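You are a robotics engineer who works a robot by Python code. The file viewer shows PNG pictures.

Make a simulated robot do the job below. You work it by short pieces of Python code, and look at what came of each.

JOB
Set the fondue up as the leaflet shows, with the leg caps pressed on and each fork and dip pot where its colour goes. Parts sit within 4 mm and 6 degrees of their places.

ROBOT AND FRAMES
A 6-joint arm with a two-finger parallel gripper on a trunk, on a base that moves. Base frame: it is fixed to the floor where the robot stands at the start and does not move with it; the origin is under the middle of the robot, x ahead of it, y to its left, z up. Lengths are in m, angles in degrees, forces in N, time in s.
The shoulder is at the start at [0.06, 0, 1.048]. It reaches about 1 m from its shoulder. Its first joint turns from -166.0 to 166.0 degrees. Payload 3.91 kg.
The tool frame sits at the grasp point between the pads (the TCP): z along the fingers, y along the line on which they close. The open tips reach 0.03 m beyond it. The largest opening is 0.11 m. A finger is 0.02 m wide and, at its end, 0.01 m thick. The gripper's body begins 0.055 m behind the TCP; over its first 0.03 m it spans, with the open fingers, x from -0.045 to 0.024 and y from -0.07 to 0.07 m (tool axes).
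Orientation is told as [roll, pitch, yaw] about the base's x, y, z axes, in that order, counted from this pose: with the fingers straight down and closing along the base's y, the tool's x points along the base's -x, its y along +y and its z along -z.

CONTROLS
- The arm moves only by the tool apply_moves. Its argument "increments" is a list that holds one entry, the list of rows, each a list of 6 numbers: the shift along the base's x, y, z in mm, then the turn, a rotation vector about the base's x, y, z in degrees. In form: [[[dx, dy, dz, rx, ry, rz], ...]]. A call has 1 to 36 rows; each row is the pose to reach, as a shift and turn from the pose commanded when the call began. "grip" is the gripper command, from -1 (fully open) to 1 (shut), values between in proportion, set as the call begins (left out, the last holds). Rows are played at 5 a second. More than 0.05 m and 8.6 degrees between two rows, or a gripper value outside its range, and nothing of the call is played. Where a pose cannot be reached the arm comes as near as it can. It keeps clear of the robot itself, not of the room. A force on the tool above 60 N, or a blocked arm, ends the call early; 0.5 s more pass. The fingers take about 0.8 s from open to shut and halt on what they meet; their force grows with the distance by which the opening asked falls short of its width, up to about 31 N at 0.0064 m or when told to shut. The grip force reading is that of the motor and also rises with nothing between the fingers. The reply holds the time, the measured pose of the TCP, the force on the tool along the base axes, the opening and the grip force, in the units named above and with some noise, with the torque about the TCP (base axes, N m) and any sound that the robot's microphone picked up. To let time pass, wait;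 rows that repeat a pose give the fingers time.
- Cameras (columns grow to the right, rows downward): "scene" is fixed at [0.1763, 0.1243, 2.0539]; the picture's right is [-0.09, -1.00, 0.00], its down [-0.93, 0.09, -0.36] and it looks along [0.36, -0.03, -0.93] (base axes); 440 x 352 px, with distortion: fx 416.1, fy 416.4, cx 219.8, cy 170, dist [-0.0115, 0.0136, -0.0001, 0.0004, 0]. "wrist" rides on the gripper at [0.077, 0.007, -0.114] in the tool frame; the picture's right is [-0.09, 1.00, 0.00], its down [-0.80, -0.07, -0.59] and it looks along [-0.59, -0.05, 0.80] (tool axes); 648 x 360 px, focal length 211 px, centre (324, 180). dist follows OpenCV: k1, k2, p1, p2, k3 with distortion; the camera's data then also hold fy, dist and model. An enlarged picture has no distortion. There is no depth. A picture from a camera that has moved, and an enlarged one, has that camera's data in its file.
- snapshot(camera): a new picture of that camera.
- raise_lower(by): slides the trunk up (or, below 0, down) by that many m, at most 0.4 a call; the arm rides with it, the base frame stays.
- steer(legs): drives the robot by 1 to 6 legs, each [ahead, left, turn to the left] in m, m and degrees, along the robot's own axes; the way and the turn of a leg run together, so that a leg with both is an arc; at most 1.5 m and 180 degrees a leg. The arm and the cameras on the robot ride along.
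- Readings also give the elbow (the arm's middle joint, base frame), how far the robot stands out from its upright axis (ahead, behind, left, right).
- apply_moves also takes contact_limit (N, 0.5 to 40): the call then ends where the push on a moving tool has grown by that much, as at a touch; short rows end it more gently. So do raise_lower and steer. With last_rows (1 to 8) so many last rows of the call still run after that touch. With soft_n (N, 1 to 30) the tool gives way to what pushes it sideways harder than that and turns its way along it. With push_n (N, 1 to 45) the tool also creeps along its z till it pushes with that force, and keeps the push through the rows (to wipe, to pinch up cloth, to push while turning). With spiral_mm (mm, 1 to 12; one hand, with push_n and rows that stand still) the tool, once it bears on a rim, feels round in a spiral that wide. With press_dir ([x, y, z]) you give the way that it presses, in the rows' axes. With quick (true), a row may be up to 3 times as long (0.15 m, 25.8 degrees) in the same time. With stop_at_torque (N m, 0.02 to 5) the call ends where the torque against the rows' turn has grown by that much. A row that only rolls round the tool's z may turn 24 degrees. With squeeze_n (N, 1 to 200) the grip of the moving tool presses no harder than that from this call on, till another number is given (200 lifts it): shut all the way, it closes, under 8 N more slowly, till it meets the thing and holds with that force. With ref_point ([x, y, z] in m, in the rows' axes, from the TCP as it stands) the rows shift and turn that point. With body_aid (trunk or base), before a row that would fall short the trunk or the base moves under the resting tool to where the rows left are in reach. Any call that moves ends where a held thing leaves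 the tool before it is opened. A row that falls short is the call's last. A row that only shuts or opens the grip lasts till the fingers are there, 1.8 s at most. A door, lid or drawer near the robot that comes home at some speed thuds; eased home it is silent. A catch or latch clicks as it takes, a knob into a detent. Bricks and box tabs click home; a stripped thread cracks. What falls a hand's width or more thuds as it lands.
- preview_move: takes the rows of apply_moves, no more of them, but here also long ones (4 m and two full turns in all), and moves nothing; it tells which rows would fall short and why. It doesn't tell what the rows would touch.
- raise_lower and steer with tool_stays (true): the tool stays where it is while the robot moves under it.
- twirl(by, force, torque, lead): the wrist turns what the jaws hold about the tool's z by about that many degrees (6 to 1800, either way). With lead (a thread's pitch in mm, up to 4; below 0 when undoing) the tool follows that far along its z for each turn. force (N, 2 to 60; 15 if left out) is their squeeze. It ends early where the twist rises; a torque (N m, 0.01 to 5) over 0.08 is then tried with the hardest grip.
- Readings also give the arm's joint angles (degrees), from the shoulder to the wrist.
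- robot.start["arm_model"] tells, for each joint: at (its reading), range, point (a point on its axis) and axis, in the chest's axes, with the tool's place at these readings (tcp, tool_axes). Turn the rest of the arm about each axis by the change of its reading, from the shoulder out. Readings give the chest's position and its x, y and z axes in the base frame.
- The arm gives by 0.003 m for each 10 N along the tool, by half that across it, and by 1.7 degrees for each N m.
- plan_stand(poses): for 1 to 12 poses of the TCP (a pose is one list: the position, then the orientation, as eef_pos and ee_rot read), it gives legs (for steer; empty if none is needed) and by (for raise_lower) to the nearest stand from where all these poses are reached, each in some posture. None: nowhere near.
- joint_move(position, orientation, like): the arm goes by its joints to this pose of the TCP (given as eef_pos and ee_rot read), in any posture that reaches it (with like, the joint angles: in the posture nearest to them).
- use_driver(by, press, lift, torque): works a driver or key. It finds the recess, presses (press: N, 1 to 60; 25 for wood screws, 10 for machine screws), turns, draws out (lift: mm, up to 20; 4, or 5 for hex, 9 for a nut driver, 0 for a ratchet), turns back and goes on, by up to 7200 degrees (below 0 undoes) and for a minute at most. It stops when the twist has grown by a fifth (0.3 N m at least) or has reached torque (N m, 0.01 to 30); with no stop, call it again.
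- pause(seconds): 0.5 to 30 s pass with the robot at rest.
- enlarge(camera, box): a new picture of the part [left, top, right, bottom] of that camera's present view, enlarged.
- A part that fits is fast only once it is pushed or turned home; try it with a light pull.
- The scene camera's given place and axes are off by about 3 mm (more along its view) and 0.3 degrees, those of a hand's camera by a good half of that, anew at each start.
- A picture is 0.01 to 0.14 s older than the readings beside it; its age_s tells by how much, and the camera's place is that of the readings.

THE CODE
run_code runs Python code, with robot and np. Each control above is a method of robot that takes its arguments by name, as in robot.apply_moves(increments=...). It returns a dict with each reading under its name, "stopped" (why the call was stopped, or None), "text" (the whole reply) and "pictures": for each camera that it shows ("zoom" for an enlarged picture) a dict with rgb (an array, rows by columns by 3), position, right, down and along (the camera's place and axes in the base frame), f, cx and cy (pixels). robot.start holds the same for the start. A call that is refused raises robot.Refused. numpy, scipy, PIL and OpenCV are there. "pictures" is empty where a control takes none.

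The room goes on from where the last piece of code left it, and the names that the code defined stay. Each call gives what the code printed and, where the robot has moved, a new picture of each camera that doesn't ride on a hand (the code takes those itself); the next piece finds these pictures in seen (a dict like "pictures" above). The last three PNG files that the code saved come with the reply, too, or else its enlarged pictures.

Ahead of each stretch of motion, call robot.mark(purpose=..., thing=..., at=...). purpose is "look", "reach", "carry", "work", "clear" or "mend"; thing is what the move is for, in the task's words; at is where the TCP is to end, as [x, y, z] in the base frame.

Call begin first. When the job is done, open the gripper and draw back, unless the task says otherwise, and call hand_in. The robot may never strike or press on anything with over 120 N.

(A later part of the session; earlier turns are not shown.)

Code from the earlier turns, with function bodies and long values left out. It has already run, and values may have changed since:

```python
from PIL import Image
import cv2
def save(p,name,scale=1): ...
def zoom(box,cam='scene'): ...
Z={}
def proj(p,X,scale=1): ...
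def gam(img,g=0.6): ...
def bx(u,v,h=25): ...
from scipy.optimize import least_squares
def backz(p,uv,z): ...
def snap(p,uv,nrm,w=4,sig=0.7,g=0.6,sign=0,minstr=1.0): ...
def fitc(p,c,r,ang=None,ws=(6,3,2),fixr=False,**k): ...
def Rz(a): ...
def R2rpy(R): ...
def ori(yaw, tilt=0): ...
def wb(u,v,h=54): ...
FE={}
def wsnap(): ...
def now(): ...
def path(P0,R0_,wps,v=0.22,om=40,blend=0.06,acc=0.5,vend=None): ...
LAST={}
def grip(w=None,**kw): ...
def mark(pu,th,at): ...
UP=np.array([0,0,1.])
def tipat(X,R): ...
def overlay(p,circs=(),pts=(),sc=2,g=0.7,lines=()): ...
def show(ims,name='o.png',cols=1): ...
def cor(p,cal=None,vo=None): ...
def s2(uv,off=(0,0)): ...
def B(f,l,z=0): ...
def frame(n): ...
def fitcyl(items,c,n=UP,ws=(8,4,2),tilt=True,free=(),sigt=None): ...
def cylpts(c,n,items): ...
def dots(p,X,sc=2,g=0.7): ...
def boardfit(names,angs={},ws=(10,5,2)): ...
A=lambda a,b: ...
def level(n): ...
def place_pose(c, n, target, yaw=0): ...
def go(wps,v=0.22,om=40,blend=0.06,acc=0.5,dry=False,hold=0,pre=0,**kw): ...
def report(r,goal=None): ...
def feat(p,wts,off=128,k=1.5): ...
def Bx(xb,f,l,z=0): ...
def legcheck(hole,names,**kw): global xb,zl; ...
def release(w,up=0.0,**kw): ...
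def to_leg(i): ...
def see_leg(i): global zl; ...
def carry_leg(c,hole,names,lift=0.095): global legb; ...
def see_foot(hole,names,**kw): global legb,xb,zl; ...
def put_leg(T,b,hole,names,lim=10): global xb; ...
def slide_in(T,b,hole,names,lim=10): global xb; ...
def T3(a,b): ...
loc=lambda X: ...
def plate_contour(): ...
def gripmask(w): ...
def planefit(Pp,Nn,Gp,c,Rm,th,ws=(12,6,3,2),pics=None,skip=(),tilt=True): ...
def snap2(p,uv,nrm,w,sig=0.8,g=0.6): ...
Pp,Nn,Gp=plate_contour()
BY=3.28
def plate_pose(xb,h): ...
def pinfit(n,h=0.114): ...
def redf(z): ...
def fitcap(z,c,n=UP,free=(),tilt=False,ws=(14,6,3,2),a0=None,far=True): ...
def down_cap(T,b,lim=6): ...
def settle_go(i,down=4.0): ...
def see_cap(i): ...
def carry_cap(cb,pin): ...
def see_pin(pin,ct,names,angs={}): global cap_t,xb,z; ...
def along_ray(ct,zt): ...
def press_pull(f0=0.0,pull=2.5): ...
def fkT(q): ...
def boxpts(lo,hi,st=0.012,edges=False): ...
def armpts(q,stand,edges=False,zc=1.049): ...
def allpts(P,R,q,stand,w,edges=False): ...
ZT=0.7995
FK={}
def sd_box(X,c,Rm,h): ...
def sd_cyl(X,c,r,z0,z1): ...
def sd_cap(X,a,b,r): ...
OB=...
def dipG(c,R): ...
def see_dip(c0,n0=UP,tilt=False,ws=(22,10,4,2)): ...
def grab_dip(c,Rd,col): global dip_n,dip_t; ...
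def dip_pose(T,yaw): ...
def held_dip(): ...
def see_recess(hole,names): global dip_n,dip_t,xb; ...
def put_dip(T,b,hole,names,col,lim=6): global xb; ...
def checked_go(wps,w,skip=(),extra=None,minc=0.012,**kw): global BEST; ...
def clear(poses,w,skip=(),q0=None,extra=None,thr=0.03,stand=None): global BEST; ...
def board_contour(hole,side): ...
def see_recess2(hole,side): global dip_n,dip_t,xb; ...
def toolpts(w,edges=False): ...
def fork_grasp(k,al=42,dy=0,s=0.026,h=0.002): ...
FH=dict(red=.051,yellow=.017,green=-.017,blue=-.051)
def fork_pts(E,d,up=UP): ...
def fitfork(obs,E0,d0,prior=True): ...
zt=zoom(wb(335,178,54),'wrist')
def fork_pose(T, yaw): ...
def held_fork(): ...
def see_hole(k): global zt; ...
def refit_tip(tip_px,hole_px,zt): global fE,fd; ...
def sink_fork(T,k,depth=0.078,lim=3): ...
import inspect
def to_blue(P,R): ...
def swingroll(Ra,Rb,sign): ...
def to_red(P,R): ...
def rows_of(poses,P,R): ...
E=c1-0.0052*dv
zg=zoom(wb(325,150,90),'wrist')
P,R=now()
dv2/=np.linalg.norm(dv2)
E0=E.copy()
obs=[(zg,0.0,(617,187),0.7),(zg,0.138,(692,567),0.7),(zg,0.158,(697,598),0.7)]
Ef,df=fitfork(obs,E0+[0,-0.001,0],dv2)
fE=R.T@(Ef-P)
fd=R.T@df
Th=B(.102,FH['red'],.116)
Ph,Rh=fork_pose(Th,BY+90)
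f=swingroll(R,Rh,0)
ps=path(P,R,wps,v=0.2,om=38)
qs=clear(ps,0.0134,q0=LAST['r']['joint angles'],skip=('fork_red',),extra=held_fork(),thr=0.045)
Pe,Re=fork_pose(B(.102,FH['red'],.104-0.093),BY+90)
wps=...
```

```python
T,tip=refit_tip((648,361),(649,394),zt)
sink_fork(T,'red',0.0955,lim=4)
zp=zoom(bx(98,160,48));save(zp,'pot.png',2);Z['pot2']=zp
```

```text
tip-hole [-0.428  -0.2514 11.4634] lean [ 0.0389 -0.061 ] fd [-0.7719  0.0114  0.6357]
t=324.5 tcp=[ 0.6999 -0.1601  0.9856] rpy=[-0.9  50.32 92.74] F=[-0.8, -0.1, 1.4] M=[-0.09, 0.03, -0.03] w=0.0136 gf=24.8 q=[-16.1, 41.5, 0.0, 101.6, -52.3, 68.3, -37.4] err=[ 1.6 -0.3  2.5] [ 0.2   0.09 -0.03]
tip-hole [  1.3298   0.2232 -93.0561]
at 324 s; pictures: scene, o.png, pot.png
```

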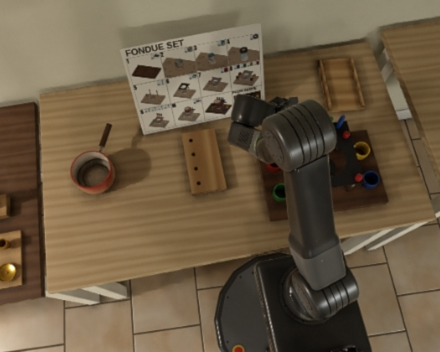

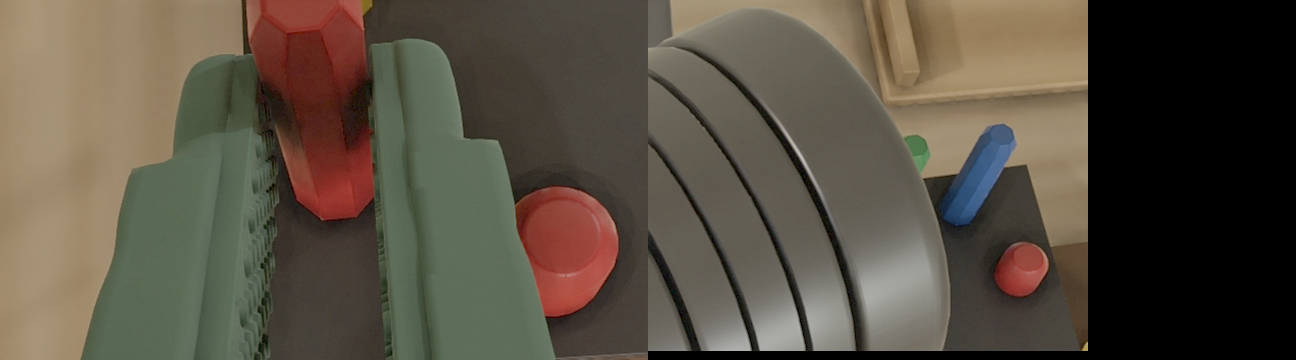

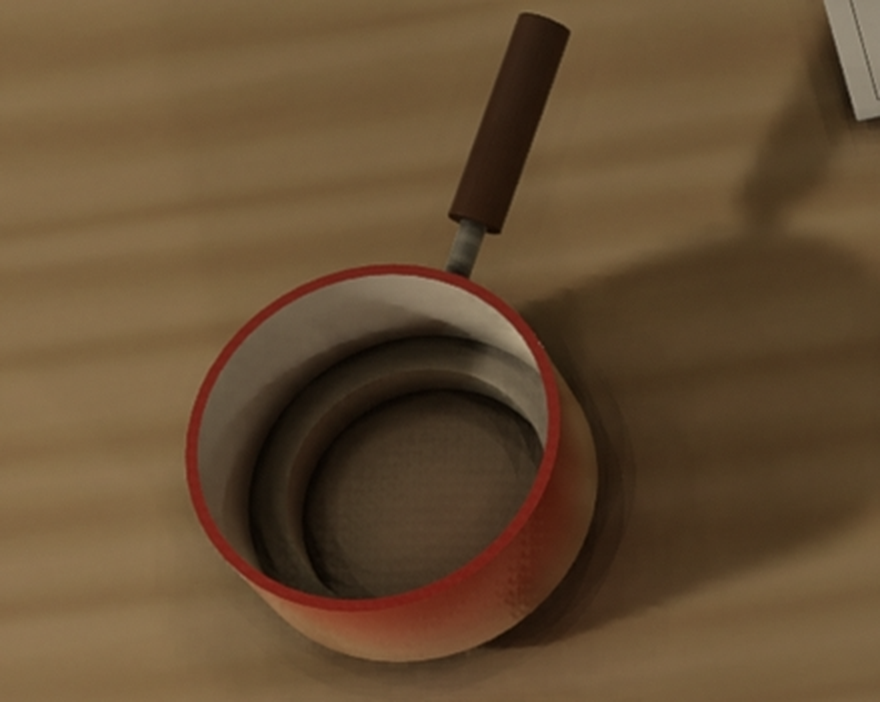

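```python
print([ (k,Z[k]['rgb'].shape) for k in Z if isinstance(Z[k],dict) and 'rgb' in Z[k]])
show([cv2.resize(gam(Z[k]['rgb'],0.7),(972,540),interpolation=cv2.INTER_CUBIC) for k in ('potside','w1e','v5')],cols=1)
zl=zoom(bx(216,105,55));save(zl,'l.png',2)
print(FE['potO'])
```

```text
[('wa', (360, 648, 3)), ('wb', (360, 648, 3)), ('sa', (351, 440, 3)), ('wc', (360, 648, 3)), ('sb', (351, 440, 3)), ('cup', (351, 440, 3)), ('can', (351, 440, 3)), ('ring', (351, 440, 3)), ('pot', (351, 440, 3)), ('plate1', (351, 440, 3)), ('plate2', (351, 440, 3)), ('bg', (351, 440, 3)), ('rack', (351, 440, 3)), ('w1a', (360, 648, 3)), ('w1b', (360, 648, 3)), ('w1c', (360, 648, 3)), ('w1d', (360, 648, 3)), ('w1e', (360, 648, 3)), ('w1f', (360, 648, 3)), ('grip', (351, 440, 3)), ('v1', (360, 648, 3)), ('v2', (360, 648, 3)), ('v3', (360, 648, 3)), ('v4', (360, 648, 3)), ('v5', (360, 648, 3)), ('v6', (360, 648, 3)), ('v7', (360, 648, 3)), ('v8', (360, 648, 3)), ('fy', (351, 440, 3)), ('fr', (351, 440, 3)), ('potside', (360, 648, 3)), ('pot2', (351, 440, 3))]
[0.6624 0.4675 0.873  0.062 ]
at 324 s; pictures: o.png, l.png
```

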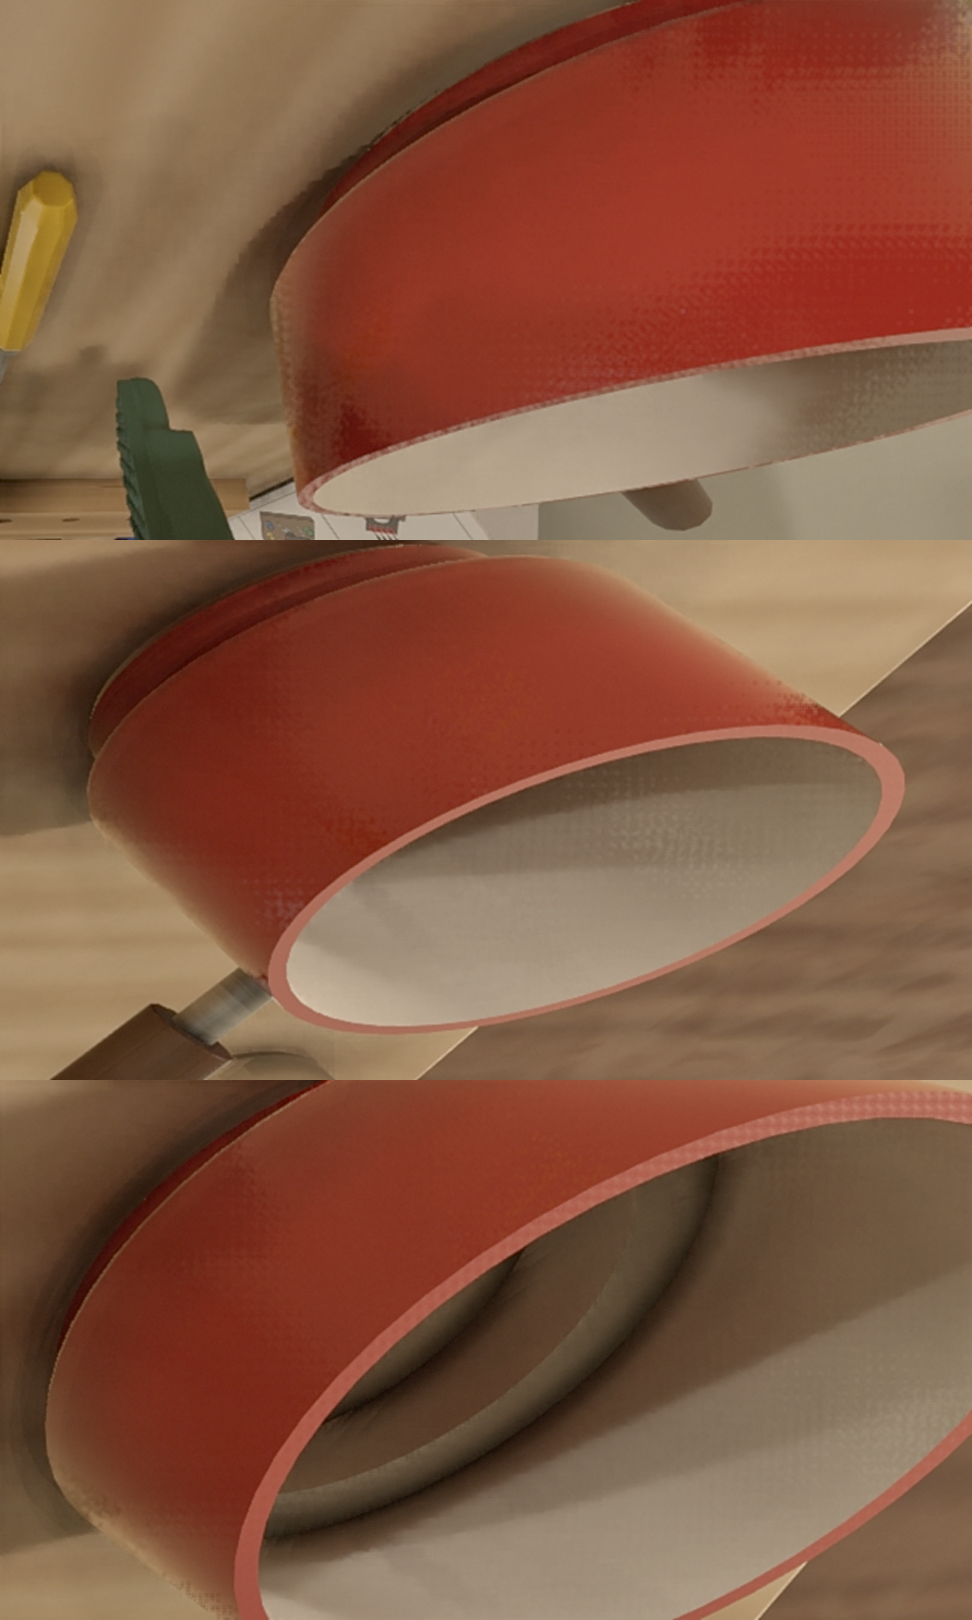

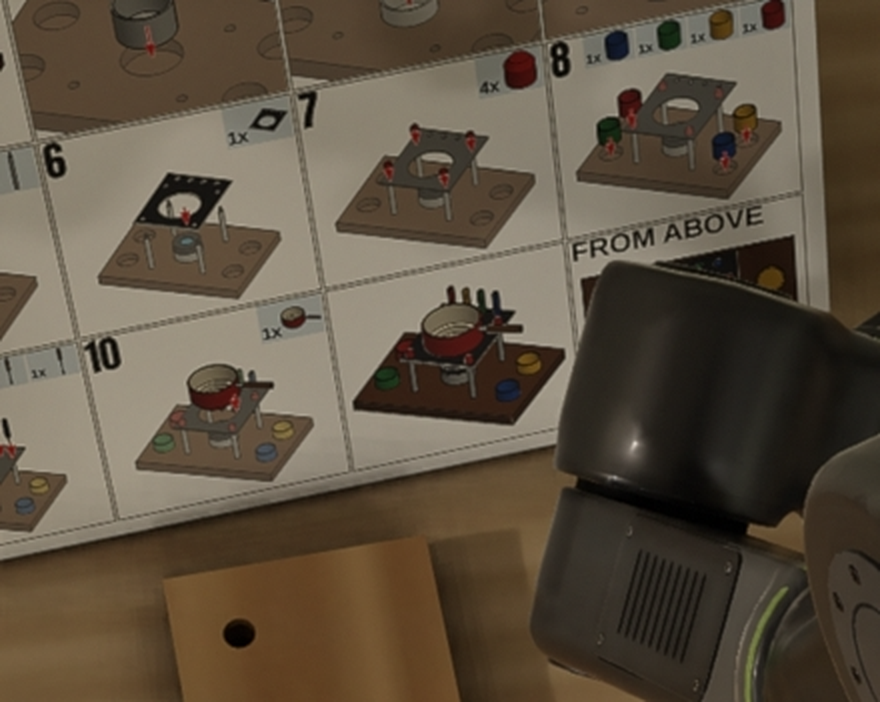

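```python
for k in ('pot2','w1e','v5','potside'):
    p=cor(Z[k]);print(k,np.round(p['position'],3))
c0=np.array([0.6624,0.4675,0.8726])
ims=[]
for k in ('w1e','v5','potside'):
    ims.append(overlay(Z[k],[np.r_[c0,0.062],np.r_[c0,0.058],np.r_[c0[:2],ZT,0.048],np.r_[c0[:2],ZT+0.013,0.062]],g=0.6))
show(ims)
Image.fromarray(overlay(Z['pot2'],[np.r_[c0,0.062],np.r_[c0,0.058],np.r_[c0[:2],ZT+0.013,0.062]],g=0.6)).save('p.png')
```

```text
pot2 [0.174 0.124 2.056]
w1e [ 0.265 -0.159  1.164]
v5 [0.528 0.152 1.096]
potside [0.503 0.556 0.905]
at 324 s; pictures: p.png
```

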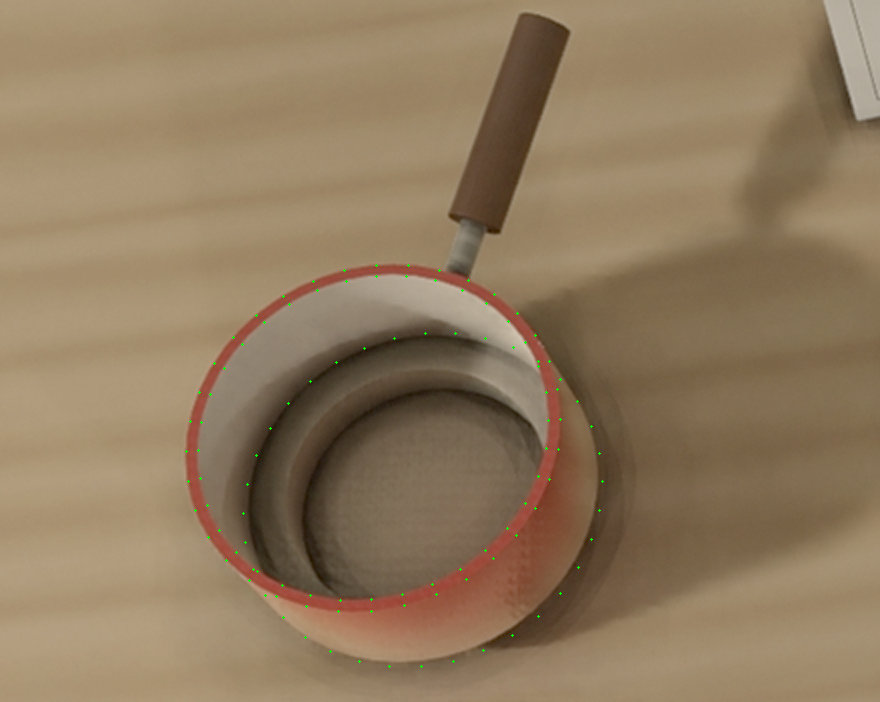

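View /tmp/o.png

```text
The path /tmp/o.png does not exist. Please provide a valid path.
```

```python
import os;print(os.getcwd())
ims=[]
for k in ('w1e','v5','potside'):
    ims.append(overlay(Z[k],[np.r_[c0,0.062],np.r_[c0,0.058],np.r_[c0[:2],ZT,0.048],np.r_[c0[:2],ZT+0.017,0.062]],g=0.6))
for i,im in enumerate(ims): Image.fromarray(im).save(f'q{i}.png')
```

```text
/workdir/runs/start0
at 324 s; pictures: q0.png, q1.png, q2.png
```

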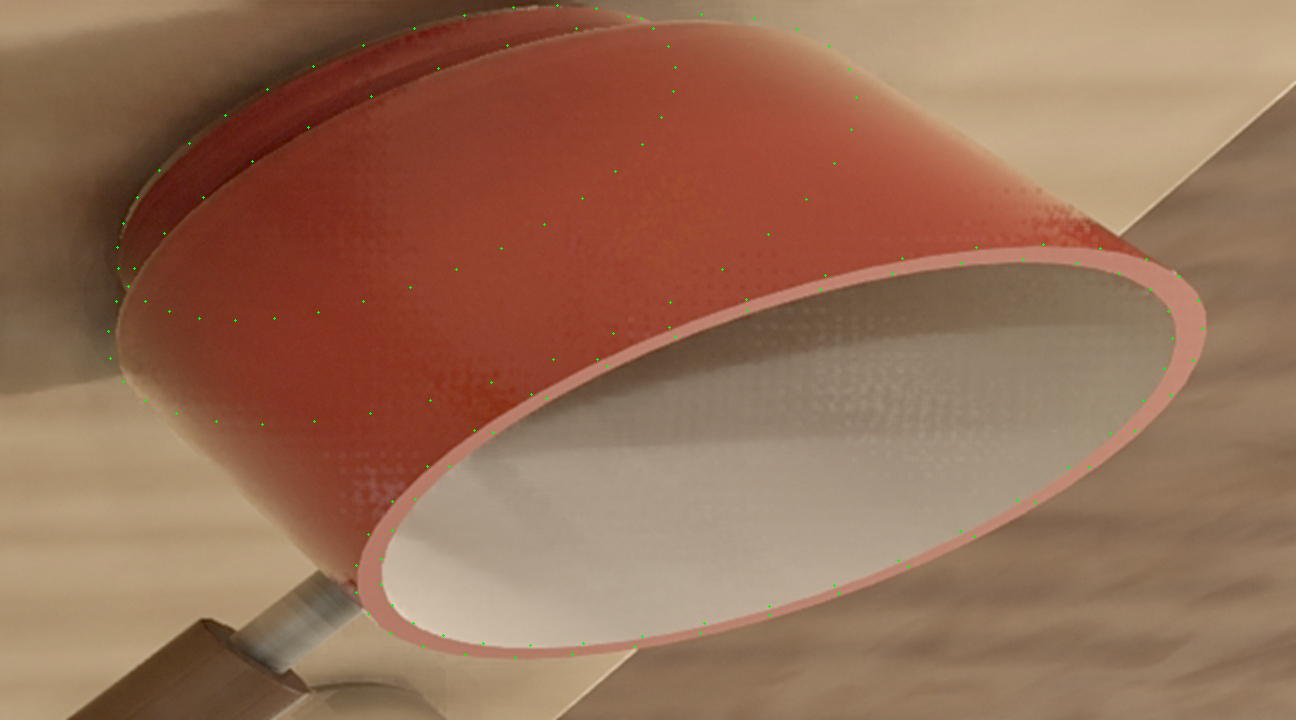

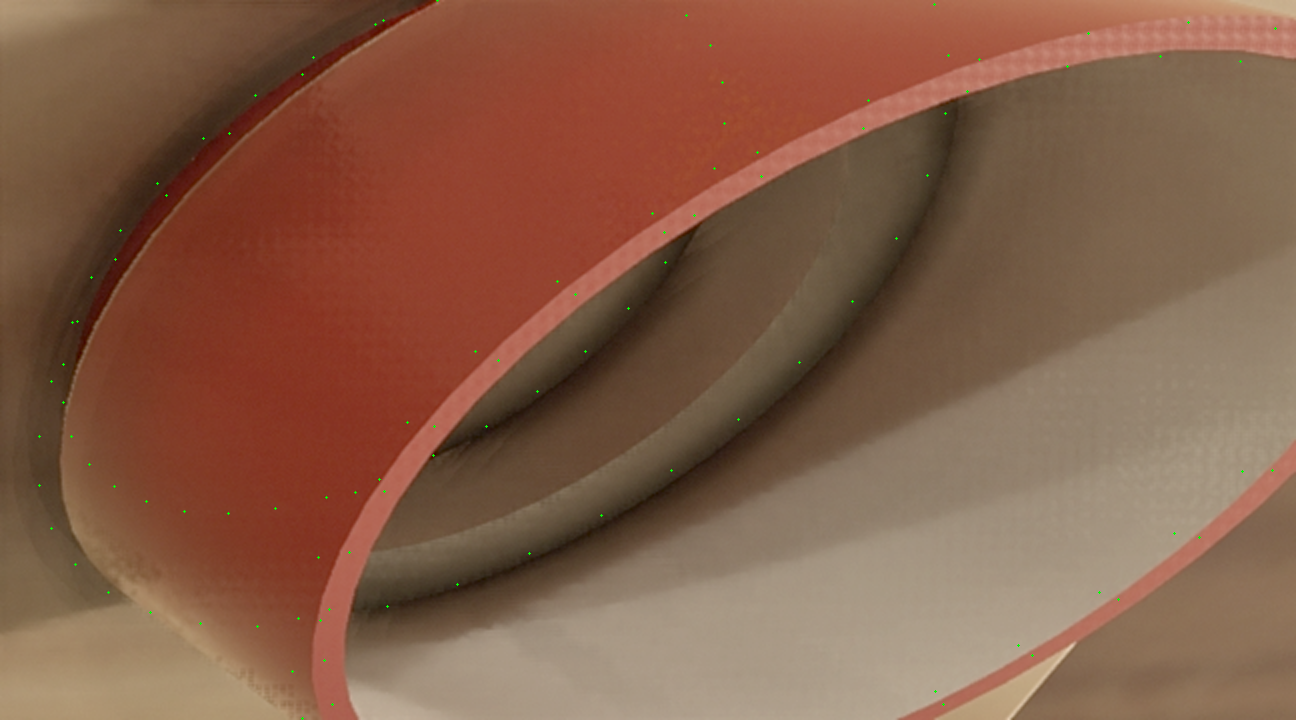

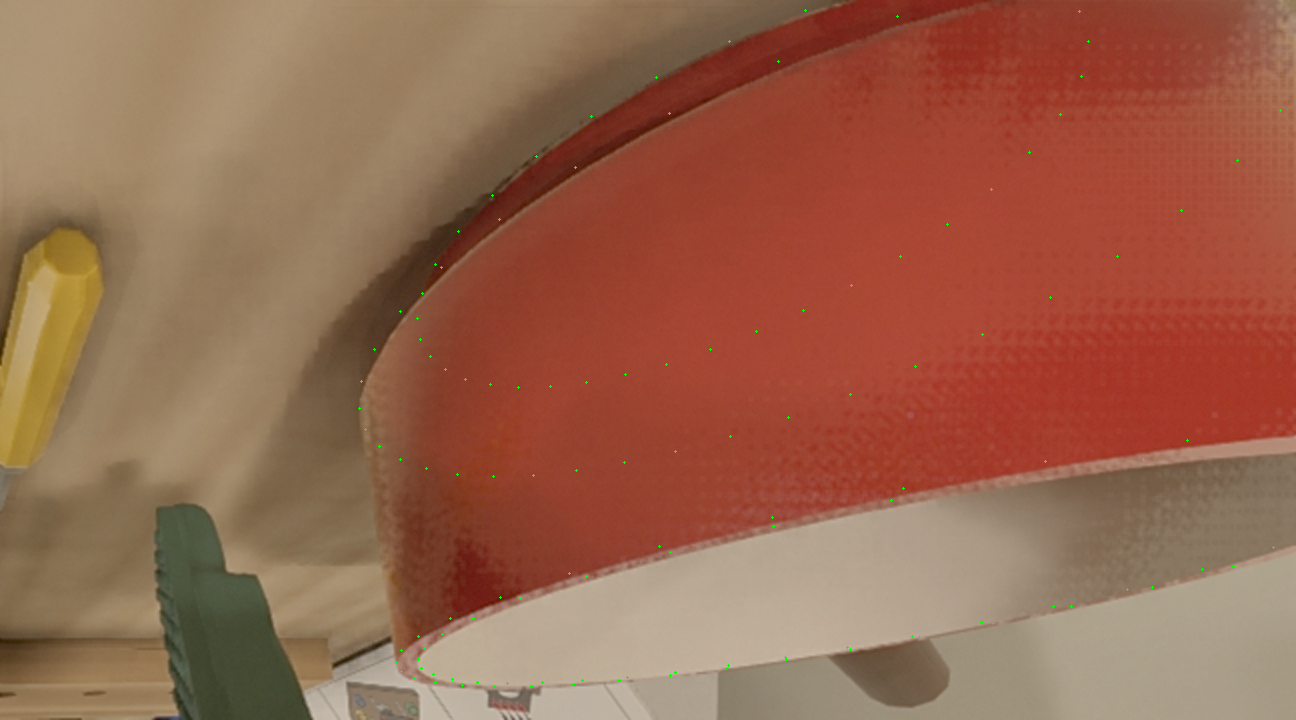

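```python
pc=cor(Z['pot2'])
c1,r1,res,e=fitc(pc,c0,0.0622,ang=np.r_[-10:200:4.],ws=(2,1.5));print(c1,r1,res)
def hp(x,r,z): return np.array([c1[0]+r*np.cos(x[0]),c1[1]+r*np.sin(x[0]),z])
def f_(x):
    S=hp(x,x[1],x[2]);E_=hp(x,x[3],x[4])
    return np.r_[proj(pc,S)[0]-s2((474.5,224)),proj(pc,E_)[0]-s2((545.5,22)),(proj(cor(Z['w1e']),S)[0]-s2((257,657)))/3,(proj(cor(Z['potside']),E_)[0]-s2((915,680)))/5]
s_=least_squares(f_,[np.radians(-18),0.08,0.865,0.17,0.865],x_scale=1e-3);print(np.degrees(s_.x[0]),s_.x[1:],s_.fun)
rr=np.linalg.norm(Pp,axis=1);print('hole r',np.percentile(rr[rr<0.06],[5,50,95]), 'centre',Pp[rr<0.06].mean(0))
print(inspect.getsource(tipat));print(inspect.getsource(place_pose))
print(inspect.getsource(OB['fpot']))
```

```text
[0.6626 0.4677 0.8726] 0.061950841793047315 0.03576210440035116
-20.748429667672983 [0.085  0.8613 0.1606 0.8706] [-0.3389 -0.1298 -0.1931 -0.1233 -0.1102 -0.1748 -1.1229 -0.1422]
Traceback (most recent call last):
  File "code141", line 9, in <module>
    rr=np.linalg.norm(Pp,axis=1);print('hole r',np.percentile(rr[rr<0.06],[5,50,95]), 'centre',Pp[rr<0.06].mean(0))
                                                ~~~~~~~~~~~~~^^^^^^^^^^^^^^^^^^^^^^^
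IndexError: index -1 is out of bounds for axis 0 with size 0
at 324 s; pictures: none, as the robot has not moved
```

```python
print(Pp.min(0),Pp.max(0))
HD=np.degrees(s_.x[0]);HS=s_.x.copy();POT=c1.copy()
# big hole from the earlier plate picture if still at hand
for k in ('plate1','plate2'): print(k,np.round(Z[k]['position'],3))
FK['red']=(B(.102,.051,.104+0.065),B(.102,.051,0.011))
u=np.array([np.cos(np.radians(HD)),np.sin(np.radians(HD)),0])
for tilt in (0,10,20):
    Rg=ori(HD+90,tilt)
    Gp_=POT-u*0.0601+UP*(-0.008)
    print('tilt',tilt,Gp_)
    q=clear([(Gp_+UP*0.15,Rg),(Gp_+UP*0.05,Rg),(Gp_,Rg)],0.025,q0=[-45,50,0,60,0,70,-20],skip=('fpot',),thr=0.04)
    dR=Rz(BY-90-HD);Pq=B(0,0,0.104+0.0731-0.018)+dR@(Gp_-POT)
    q=clear([(Pq+UP*0.06,dR@Rg),(Pq,dR@Rg)],0.025,q0=[10,30,0,100,0,50,-20],skip=('fpot',),thr=0.04)
```

```text
[-0.085 -0.085] [0.118 0.085]
plate1 [0.176 0.124 2.054]
plate2 [0.176 0.124 2.054]
tilt 0 [0.6064 0.4889 0.8646]
n 3 ik err 0 q end [-59.7  71.4   0.   37.4   0.   71.1  -4.3] min [-59.7  62.7   0.   30.5   0.   71.1  -4.3] max [-59.7  71.4   0.   37.4   0.   86.7  -4.3] step 11.0
    {'tip/table': (35, 2)}
n 2 ik err 0 q end [  2.8  23.    0.  109.9   0.1  47.   -1. ] min [  2.8  16.3   0.  105.7   0.1  47.   -1. ] max [  2.9  23.    0.  109.9   0.1  57.9  -1. ] step 10.9
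    {'tip/plate': (17, 1), 'finger/plate': (37, 1)}
tilt 10 [0.6064 0.4889 0.8646]
n 3 ik err 0 q end [-59.5  66.8   0.   48.    1.   55.2  -5. ] min [-59.5  57.    0.   42.2   0.9  55.2  -5. ] max [-59.5  66.8   0.   48.    1.   70.8  -4.7] step 10.9
    {'tip/table': (34, 2)}
n 2 ik err 0 q end [  2.9  19.8   0.  115.5   0.4  34.7  -1.4] min [  2.9  12.4   0.  111.1   0.4  34.7  -1.4] max [  3.   19.8   0.  115.5   0.4  46.5  -1.3] step 11.8
    {'tip/plate': (16, 1), 'finger/plate': (36, 1)}
tilt 20 [0.6064 0.4889 0.8646]
n 3 ik err 0 q end [-59.3  63.6   0.   56.7   2.6  39.7  -6.5] min [-59.3  52.7   0.   52.    2.   39.7  -6.5] max [-59.3  63.6   0.   56.7   2.6  55.4  -5.6] step 11.0
    {'tip/table': (33, 2)}
n 2 ik err 0 q end [  3.1  17.6   0.  121.    1.3  21.4  -2.2] min [  3.1   9.2   0.  116.6   0.8  21.4  -2.2] max [  3.1  17.6   0.  121.    1.3  34.3  -1.8] step 12.9
    {'tip/plate': (15, 1), 'finger/plate': (34, 1), 'tip/caps': (40, 1)}
at 324 s; pictures: none, as the robot has not moved
```

```python
Rg=ori(HD+90,0);Gp_=POT-u*0.0601-UP*0.010;Hp=Gp_+UP*0.055
def to_pot(P,R): return [(P+UP*0.05-R[:,2]*0.02,None,0.03),(np.array([0.63,0.15,1.04]),ori(80,-20),0.1),(Hp+UP*0.045+[0,-0.02,0],Rg,0.04),(Hp,Rg)]
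P,R=now()
ps=path(P,R,to_pot(P,R),v=0.25,om=40)
clear(ps,0.024,q0=LAST['r']['joint angles'],skip=('tip/fork_red','finger/fork_red'),thr=0.05)
pv=robot.preview_move(increments=[rows_of(ps+[(Gp_,Rg)],P,R)])['text'];print(pv)
if BEST>0.012 and pv.startswith('every'):
    mark('clear','red fork',P+UP*0.05-R[:,2]*0.02)
    release(0.024)
    P,R=now()
    mark('reach','fondue pot',Gp_)
    checked_go(to_pot(P,R),0.024,skip=('tip/fork_red','finger/fork_red'),v=0.25,om=40)
    w=wsnap();Z['potH']=w
    show([overlay(w,[np.r_[POT,0.062],np.r_[POT,0.0583]],lines=[(hp(HS,HS[1],HS[2]),hp(HS,HS[3],HS[4]))],g=0.7)])
    zp=zoom(bx(325,155,56));Z['plate_fin']=zp
    Image.fromarray(dots(zp, B(0,0,0.104)+np.c_[Pp,0*Pp[:,0]]@Rz(BY).T)).save('p.png')
```

```text
n 18 ik err 0 q end [-59.7  67.7   0.   36.3   0.   76.   -4.3] min [-59.7  34.5   0.   36.3 -51.9  68.7 -43.5] max [-16.3  67.7   0.  101.8   0.   82.1  -4.3] step 7.3
    {'tip/fpot': (15, 17), 'tip/caps': (20, 0), 'tip/fork_yellow': (27, 0), 'finger/caps': (32, 0), 'finger/fpot': (35, 17), 'tip/plate': (37, 0), 'finger/fork_yellow': (42, 0)}
every row is in reach
t=325.2 tcp=[ 0.7014 -0.1586  0.9843] rpy=[-0.79 50.34 92.85] F=[-0.4, 0.8, -0.6] M=[-0.03, 0.01, 0.0] w=0.0244 gf=0.0 q=[-16.2, 41.6, 0.0, 101.5, -52.3, 68.3, -37.4]
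  >> ['mean force: [-0.22, 0.01, 1.15]']
n 18 ik err 0 q end [-59.7  67.7   0.   36.3   0.   76.   -4.3] min [-59.7  34.7   0.   36.3 -51.8  68.8 -43.5] max [-16.4  67.7   0.  101.5   0.   82.1  -4.3] step 7.2
    {'tip/fpot': (15, 17), 'tip/caps': (19, 0), 'tip/fork_yellow': (28, 0)}
t=330.0 tcp=[0.6044 0.4882 0.9184] rpy=[-0.08  0.3  69.19] F=[0.4, 1.1, -0.1] M=[-0.02, -0.02, 0.01] w=0.0244 gf=0.1 q=[-59.8, 67.4, 0.0, 36.4, 0.0, 76.4, -4.3] err=[-2.  -0.8  0.8] [-0.31  0.03 -0.06]
at 330 s; pictures: scene, o.png, p.png
```

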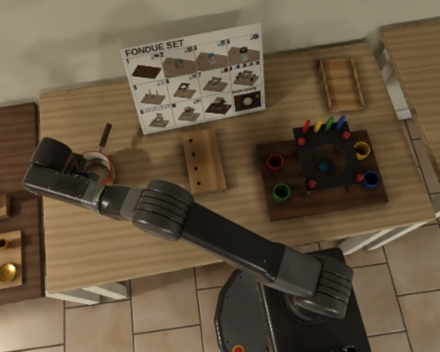

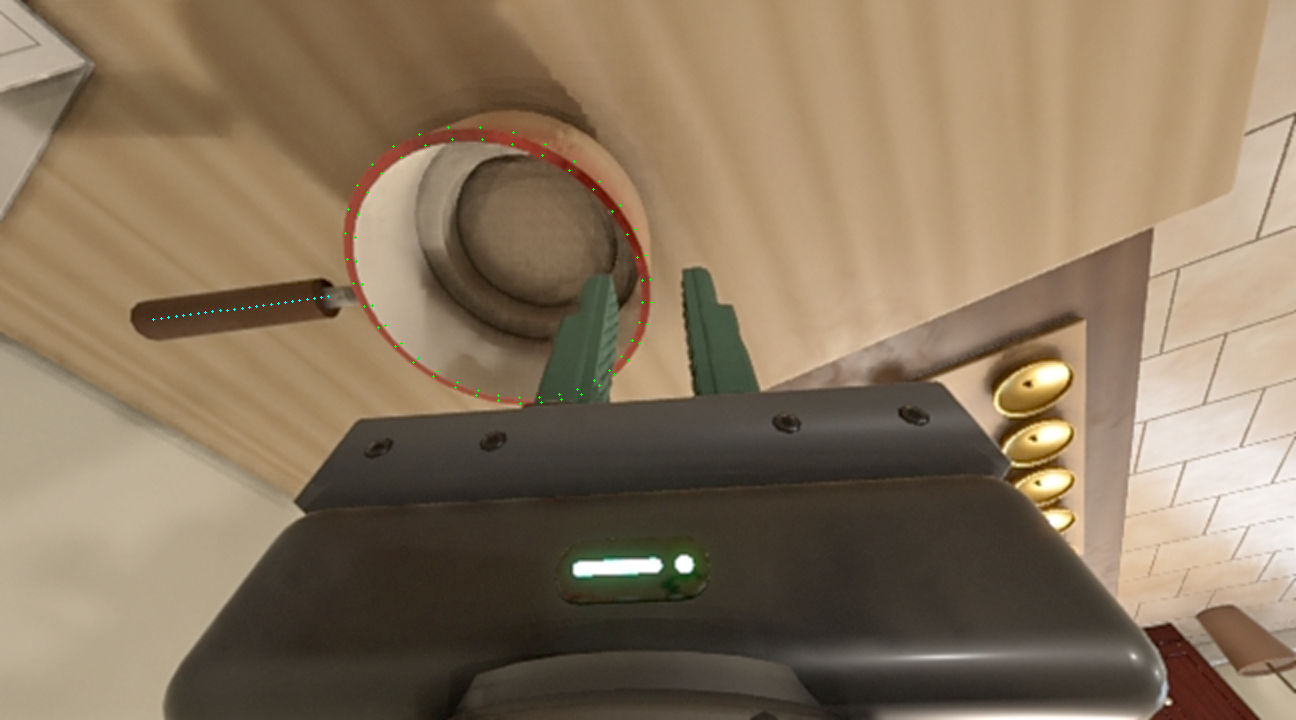

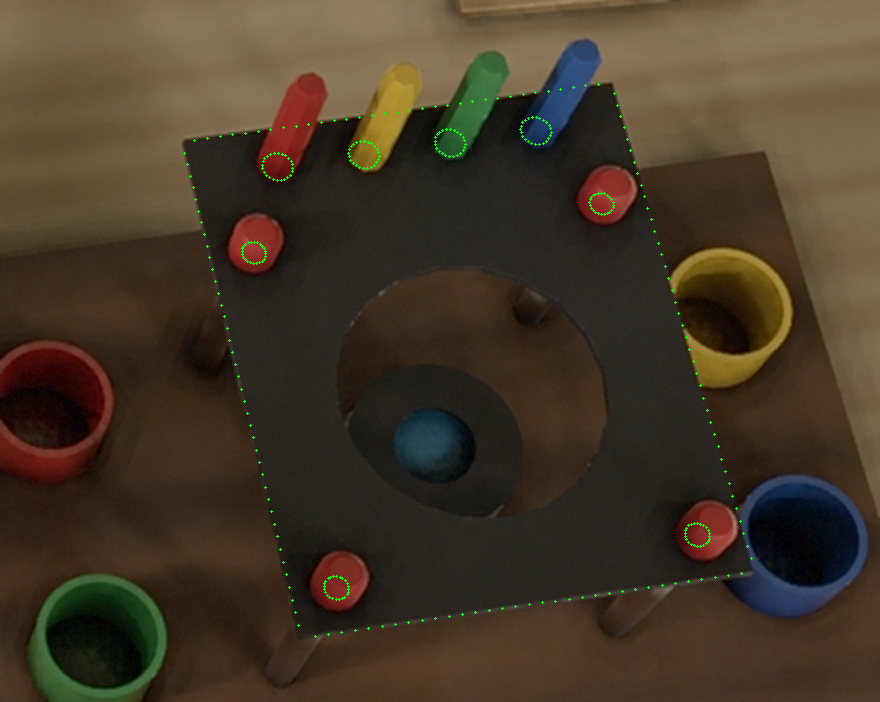

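```python
zb=zoom(bx(329,159,37));cb,rb,res,e=fitc(cor(zb),B(0,0,0.104),0.05,ws=(5,3,2));print('hole',cb,rb,res,'nominal',B(0,0,.104))
Image.fromarray(overlay(zb,[np.r_[cb,rb]],g=0.5)).save('p.png')
zw=zoom(wb(250,135,130),'wrist');Z['potHz']=zw
for zz_ in (0.870,0.8726,0.875):
    cw,rw,res,e=fitc(cor(zw),np.r_[POT[:2],zz_],0.062,ang=np.r_[-110:50:3.],ws=(4,3,2));print(cw,rw,res)
show([overlay(zw,[np.r_[POT,0.062],np.r_[POT,0.0583]],g=0.7)])
zl=zoom(bx(247,101,22));Image.fromarray(cv2.resize(gam(zl['rgb'],0.6),None,fx=2,fy=2,interpolation=cv2.INTER_CUBIC)).save('l.png')
```

```text
hole [ 0.6018 -0.2431  0.9303] 0.05044173859106659 0.3065386438797397 nominal [ 0.6014 -0.2428  0.9303]
[0.6624 0.4685 0.87  ] 0.062343691742897014 0.15437108954649212
[0.6637 0.4686 0.8726] 0.06246961383104467 0.04047816755853306
[0.6623 0.4679 0.875 ] 0.06153588541691736 0.03974168913038062
at 330 s; pictures: p.png, o.png, l.png
```

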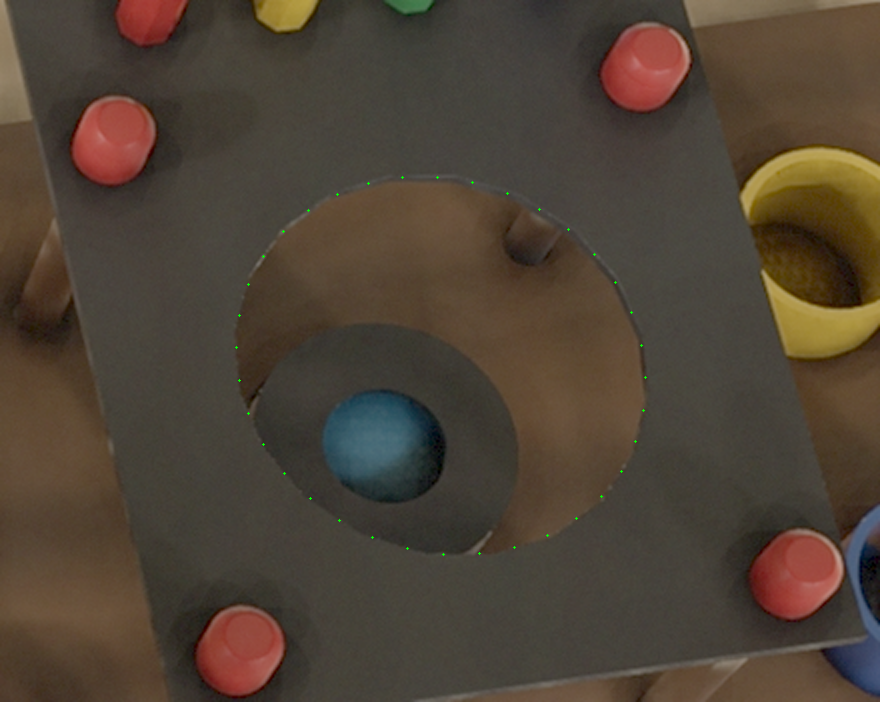

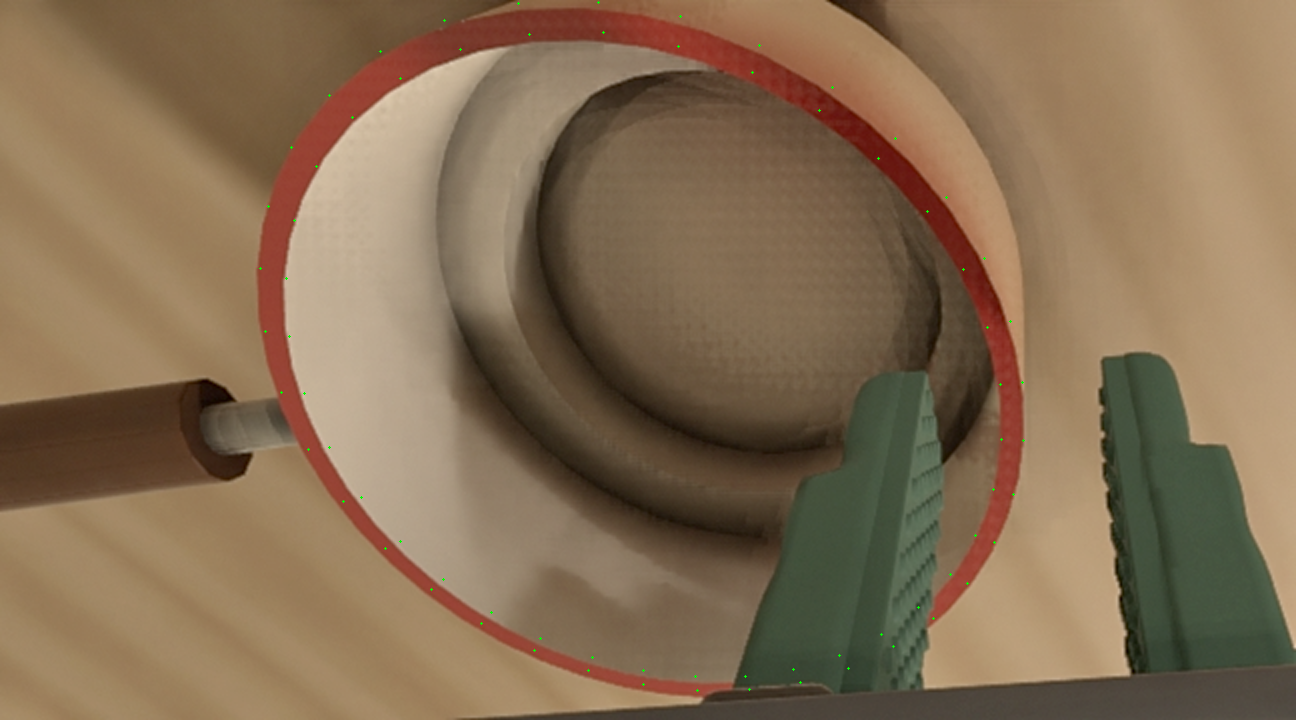

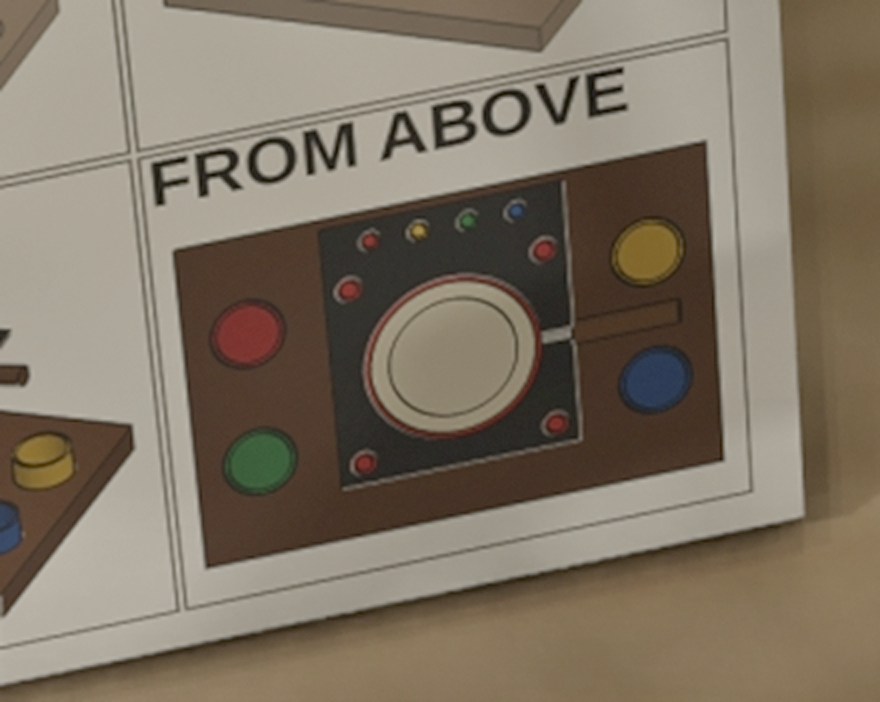

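```python
POTw=np.array([0.6631,0.4683,0.8738])
Gp_=POTw-u*0.0598-UP*0.010
mark('reach','fondue pot',Gp_)
r=go([(Gp_,Rg)],v=0.06,contact_limit=4)
zw=zoom(wb(235,150,170),'wrist')
show([overlay(zw,[np.r_[POTw,0.062],np.r_[POTw,0.0583]],g=0.7)])
```

```text
t=332.6 tcp=[0.6085 0.4891 0.863 ] rpy=[ 0.02 -0.16 69.3 ] F=[-0.1, -0.5, -0.4] M=[0.02, -0.01, -0.03] w=0.0244 gf=0.1 q=[-59.5, 71.5, 0.0, 37.1, 0.2, 71.3, -4.7] err=[ 1.4 -0.4 -0.8] [ 0.16 -0.04  0.05]
at 333 s; pictures: scene, o.png
```

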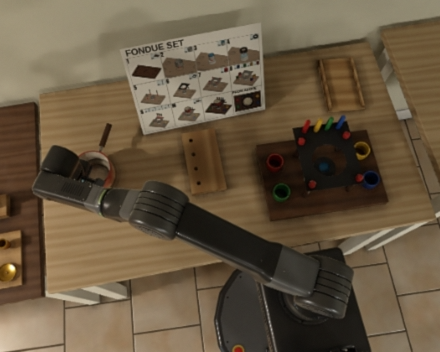

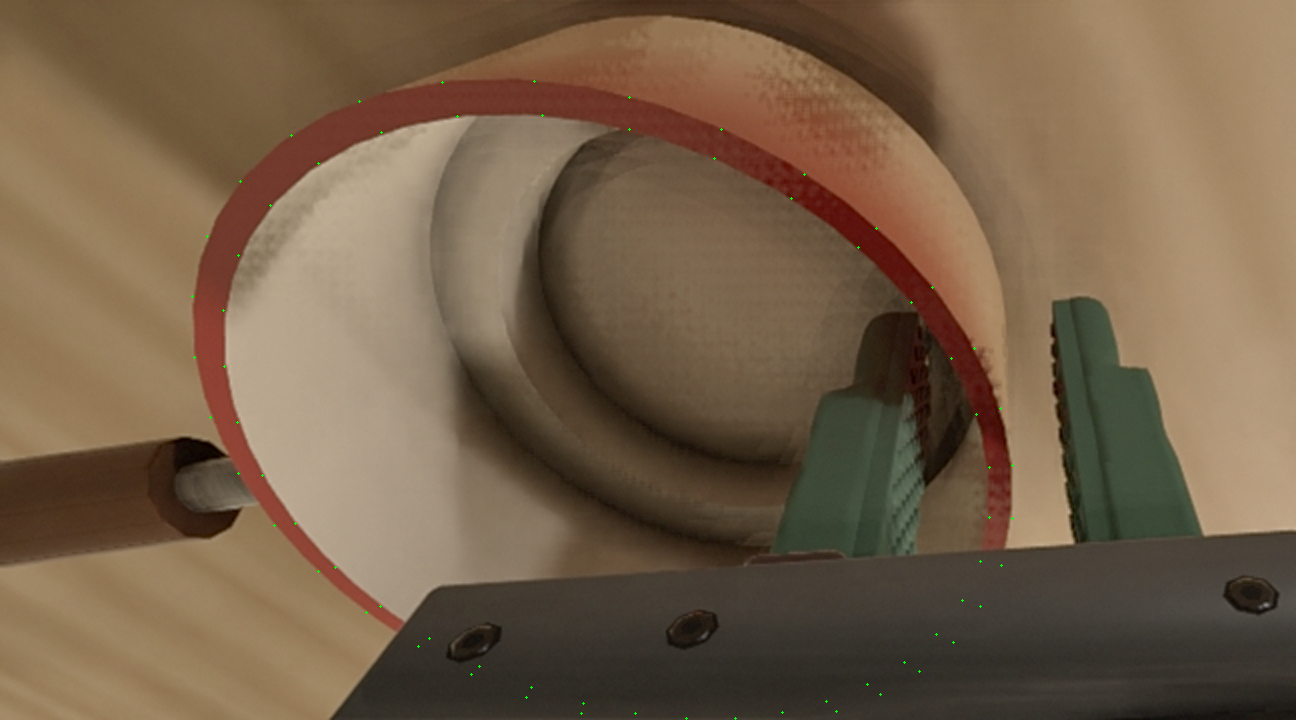

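```python
grip(None,squeeze_n=200)
def circ3(c,n,r,ang):
    a=np.cross([0,1.,0],n);a/=np.linalg.norm(a);b=np.cross(n,a);t=np.radians(ang)
    return c+r*(np.outer(np.cos(t),a)+np.outer(np.sin(t),b))
def redmask(p):
    im=np.asarray(p['rgb']).astype(float);return im
def rimfit(p,c,n,arcs,ws=(7,4,2.5,2)):
    q=cor(p);c=np.array(c,float);n=np.array(n,float)
    for w_ in ws:
        Es=[]
        for r_,ang in arcs:
            uv=proj(q,circ3(c,n,r_,ang));t=proj(q,circ3(c,n,r_,ang+.5))-proj(q,circ3(c,n,r_,ang-.5))
            nn=np.stack([t[:,1],-t[:,0]],1);nn/=np.linalg.norm(nn,axis=1)[:,None]
            Es.append(snap(q,uv,nn,w_)[0])
        def un(x): m=np.array([x[3],x[4],1.]);return x[:3],m/np.linalg.norm(m)
        def f(x):
            cc,m=un(x);o=[]
            for (r_,ang),e in zip(arcs,Es):
                D=backz(q,e,0.0)-q['position'];t=((cc-q['position'])@m)/(D@m);X=q['position']+D*t[:,None]
                o.append((np.linalg.norm(X-cc,axis=1)-r_)*1000)
            return np.concatenate(o)
        s=least_squares(f,np.r_[c,n[:2]/n[2]],loss='cauchy',f_scale=0.15,x_scale=1e-3);c,n=un(s.x)
    return c,n,float(np.median(np.abs(s.fun)))
P,R=now()
zw=zoom(wb(235,150,170),'wrist');Z['potG']=zw
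ARC=np.r_[-160:20:3.]
cP,nP,res=rimfit(zw,POTw,UP,[(0.062,np.r_[-110:20:3.]),(0.0582,np.r_[-170:20:3.])]);print(cP,np.degrees(nP[:2]),res,'in tool',R.T@(cP-P)*1000,np.degrees(R.T@nP))
show([dots(zw,np.vstack([circ3(cP,nP,r_,np.r_[0:360:5.]) for r_ in (0.062,0.0582)]))])
```

```text
t=333.3 tcp=[0.6075 0.4872 0.863 ] rpy=[-0.02  0.06 69.05] F=[-0.6, -0.5, -0.7] M=[0.01, -0.02, -0.11] w=0.0048 gf=31.0 q=[-59.6, 71.5, 0.0, 37.0, 0.1, 71.4, -4.4]
  >> ['mean force: [-0.44, -0.56, -0.05]']
[0.6666 0.4672 0.868 ] [-3.3142  2.0047] 0.18116679628459031 in tool [ -2.5181 -62.3508  -4.9615] [ -0.6283   3.7878 -57.167 ]
at 333 s; pictures: scene, o.png
```

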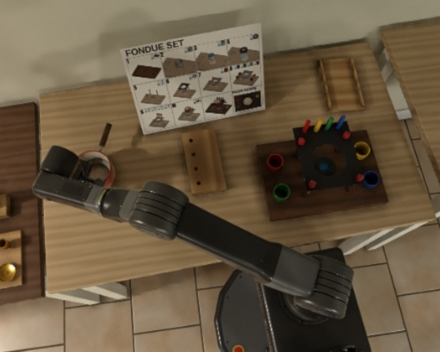

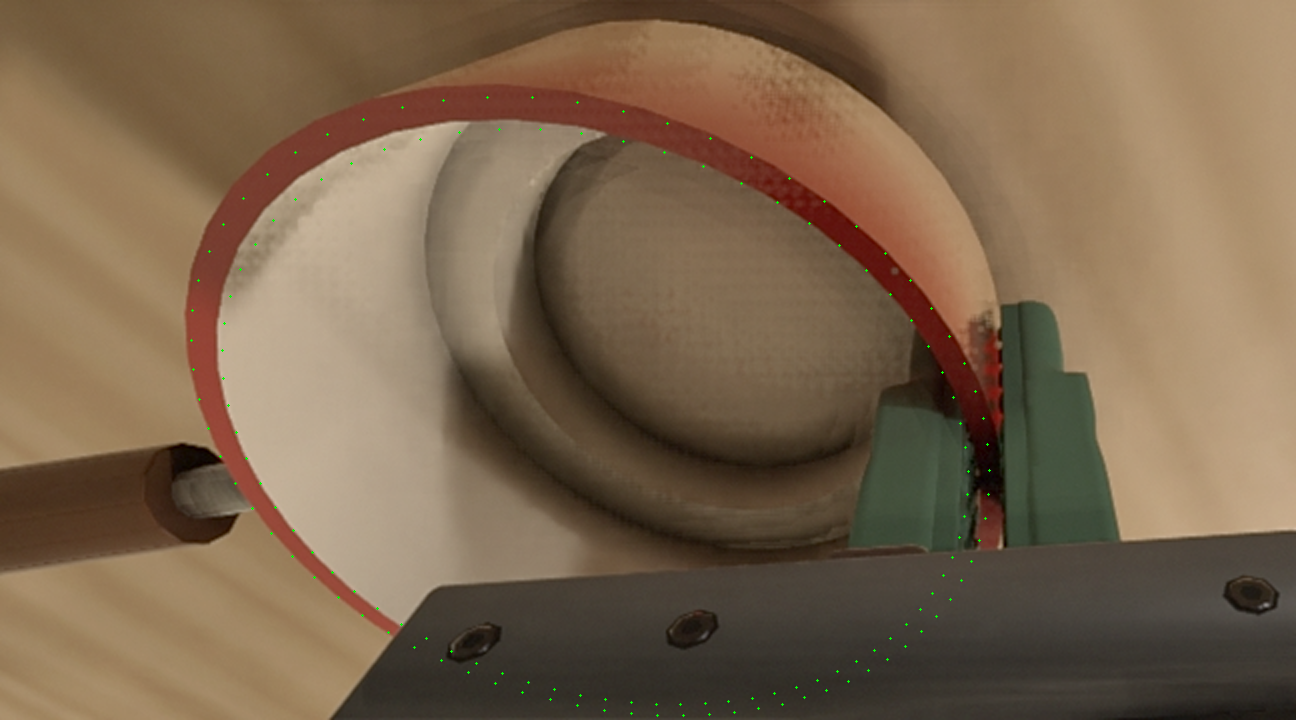

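```python
from scipy.ndimage import map_coordinates,gaussian_filter
def rimfit(p,c,n,arcs,ws=(9,5,3,3),fixn=False):
    q=cor(p);c=np.array(c,float);n=np.array(n,float)
    im=np.asarray(p['rgb']).astype(float);red=gaussian_filter((im[...,0]-im[...,1])/(im[...,0]+im[...,1]+20),0.6)
    for w_ in ws:
        Es=[]
        for r_,ang,sg in arcs:
            uv=proj(q,circ3(c,n,r_,ang));nn=proj(q,circ3(c,n,r_*1.01,ang))-uv
            t=proj(q,circ3(c,n,r_,ang+.5))-proj(q,circ3(c,n,r_,ang-.5));m=np.stack([t[:,1],-t[:,0]],1);m/=np.linalg.norm(m,axis=1)[:,None];m*=np.sign((m*nn).sum(1))[:,None]
            ss=np.arange(-w_,w_+.01,.1);X=uv[:,None]+ss[None,:,None]*m[:,None]
            v=map_coordinates(red,[X[...,1],X[...,0]],order=3,mode='nearest');g=sg*np.gradient(v,axis=1);k=g.argmax(1)
            ok=(g.max(1)>0.003)&(k>0)&(k<len(ss)-1);Es.append(X[np.arange(len(k)),k][ok])
        def un(x):
            m=n if fixn else np.array([x[3],x[4],1.]);return x[:3],m/np.linalg.norm(m)
        def f(x):
            cc,m=un(x);o=[];O=np.array(q['position'])
            for (r_,ang,sg),e in zip(arcs,Es):
                D=backz(q,e,0.0)-O;t=((cc-O)@m)/(D@m);X=O+D*t[:,None]
                o.append((np.linalg.norm(X-cc,axis=1)-r_)*1000)
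            return np.concatenate(o)
        s=least_squares(f,np.r_[c,n[:2]/n[2]],loss='cauchy',f_scale=0.2,x_scale=1e-3);c,n=un(s.x)
    return c,n,float(np.median(np.abs(s.fun))),Es
for a_ in range(-180,180,30): print(a_,proj(cor(zw),circ3(POTw,UP,0.06,np.array([a_])),2)[0].round(0))
```

```text
-180 [960. 366.]
-150 [797. 204.]
-120 [542. 120.]
-90 [314. 170.]
-60 [219. 320.]
-30 [259. 487.]
0 [380. 619.]
30 [533. 700.]
60 [690. 731.]
90 [833. 713.]
120 [944. 646.]
150 [999. 527.]
at 333 s; pictures: none, as the robot has not moved
```

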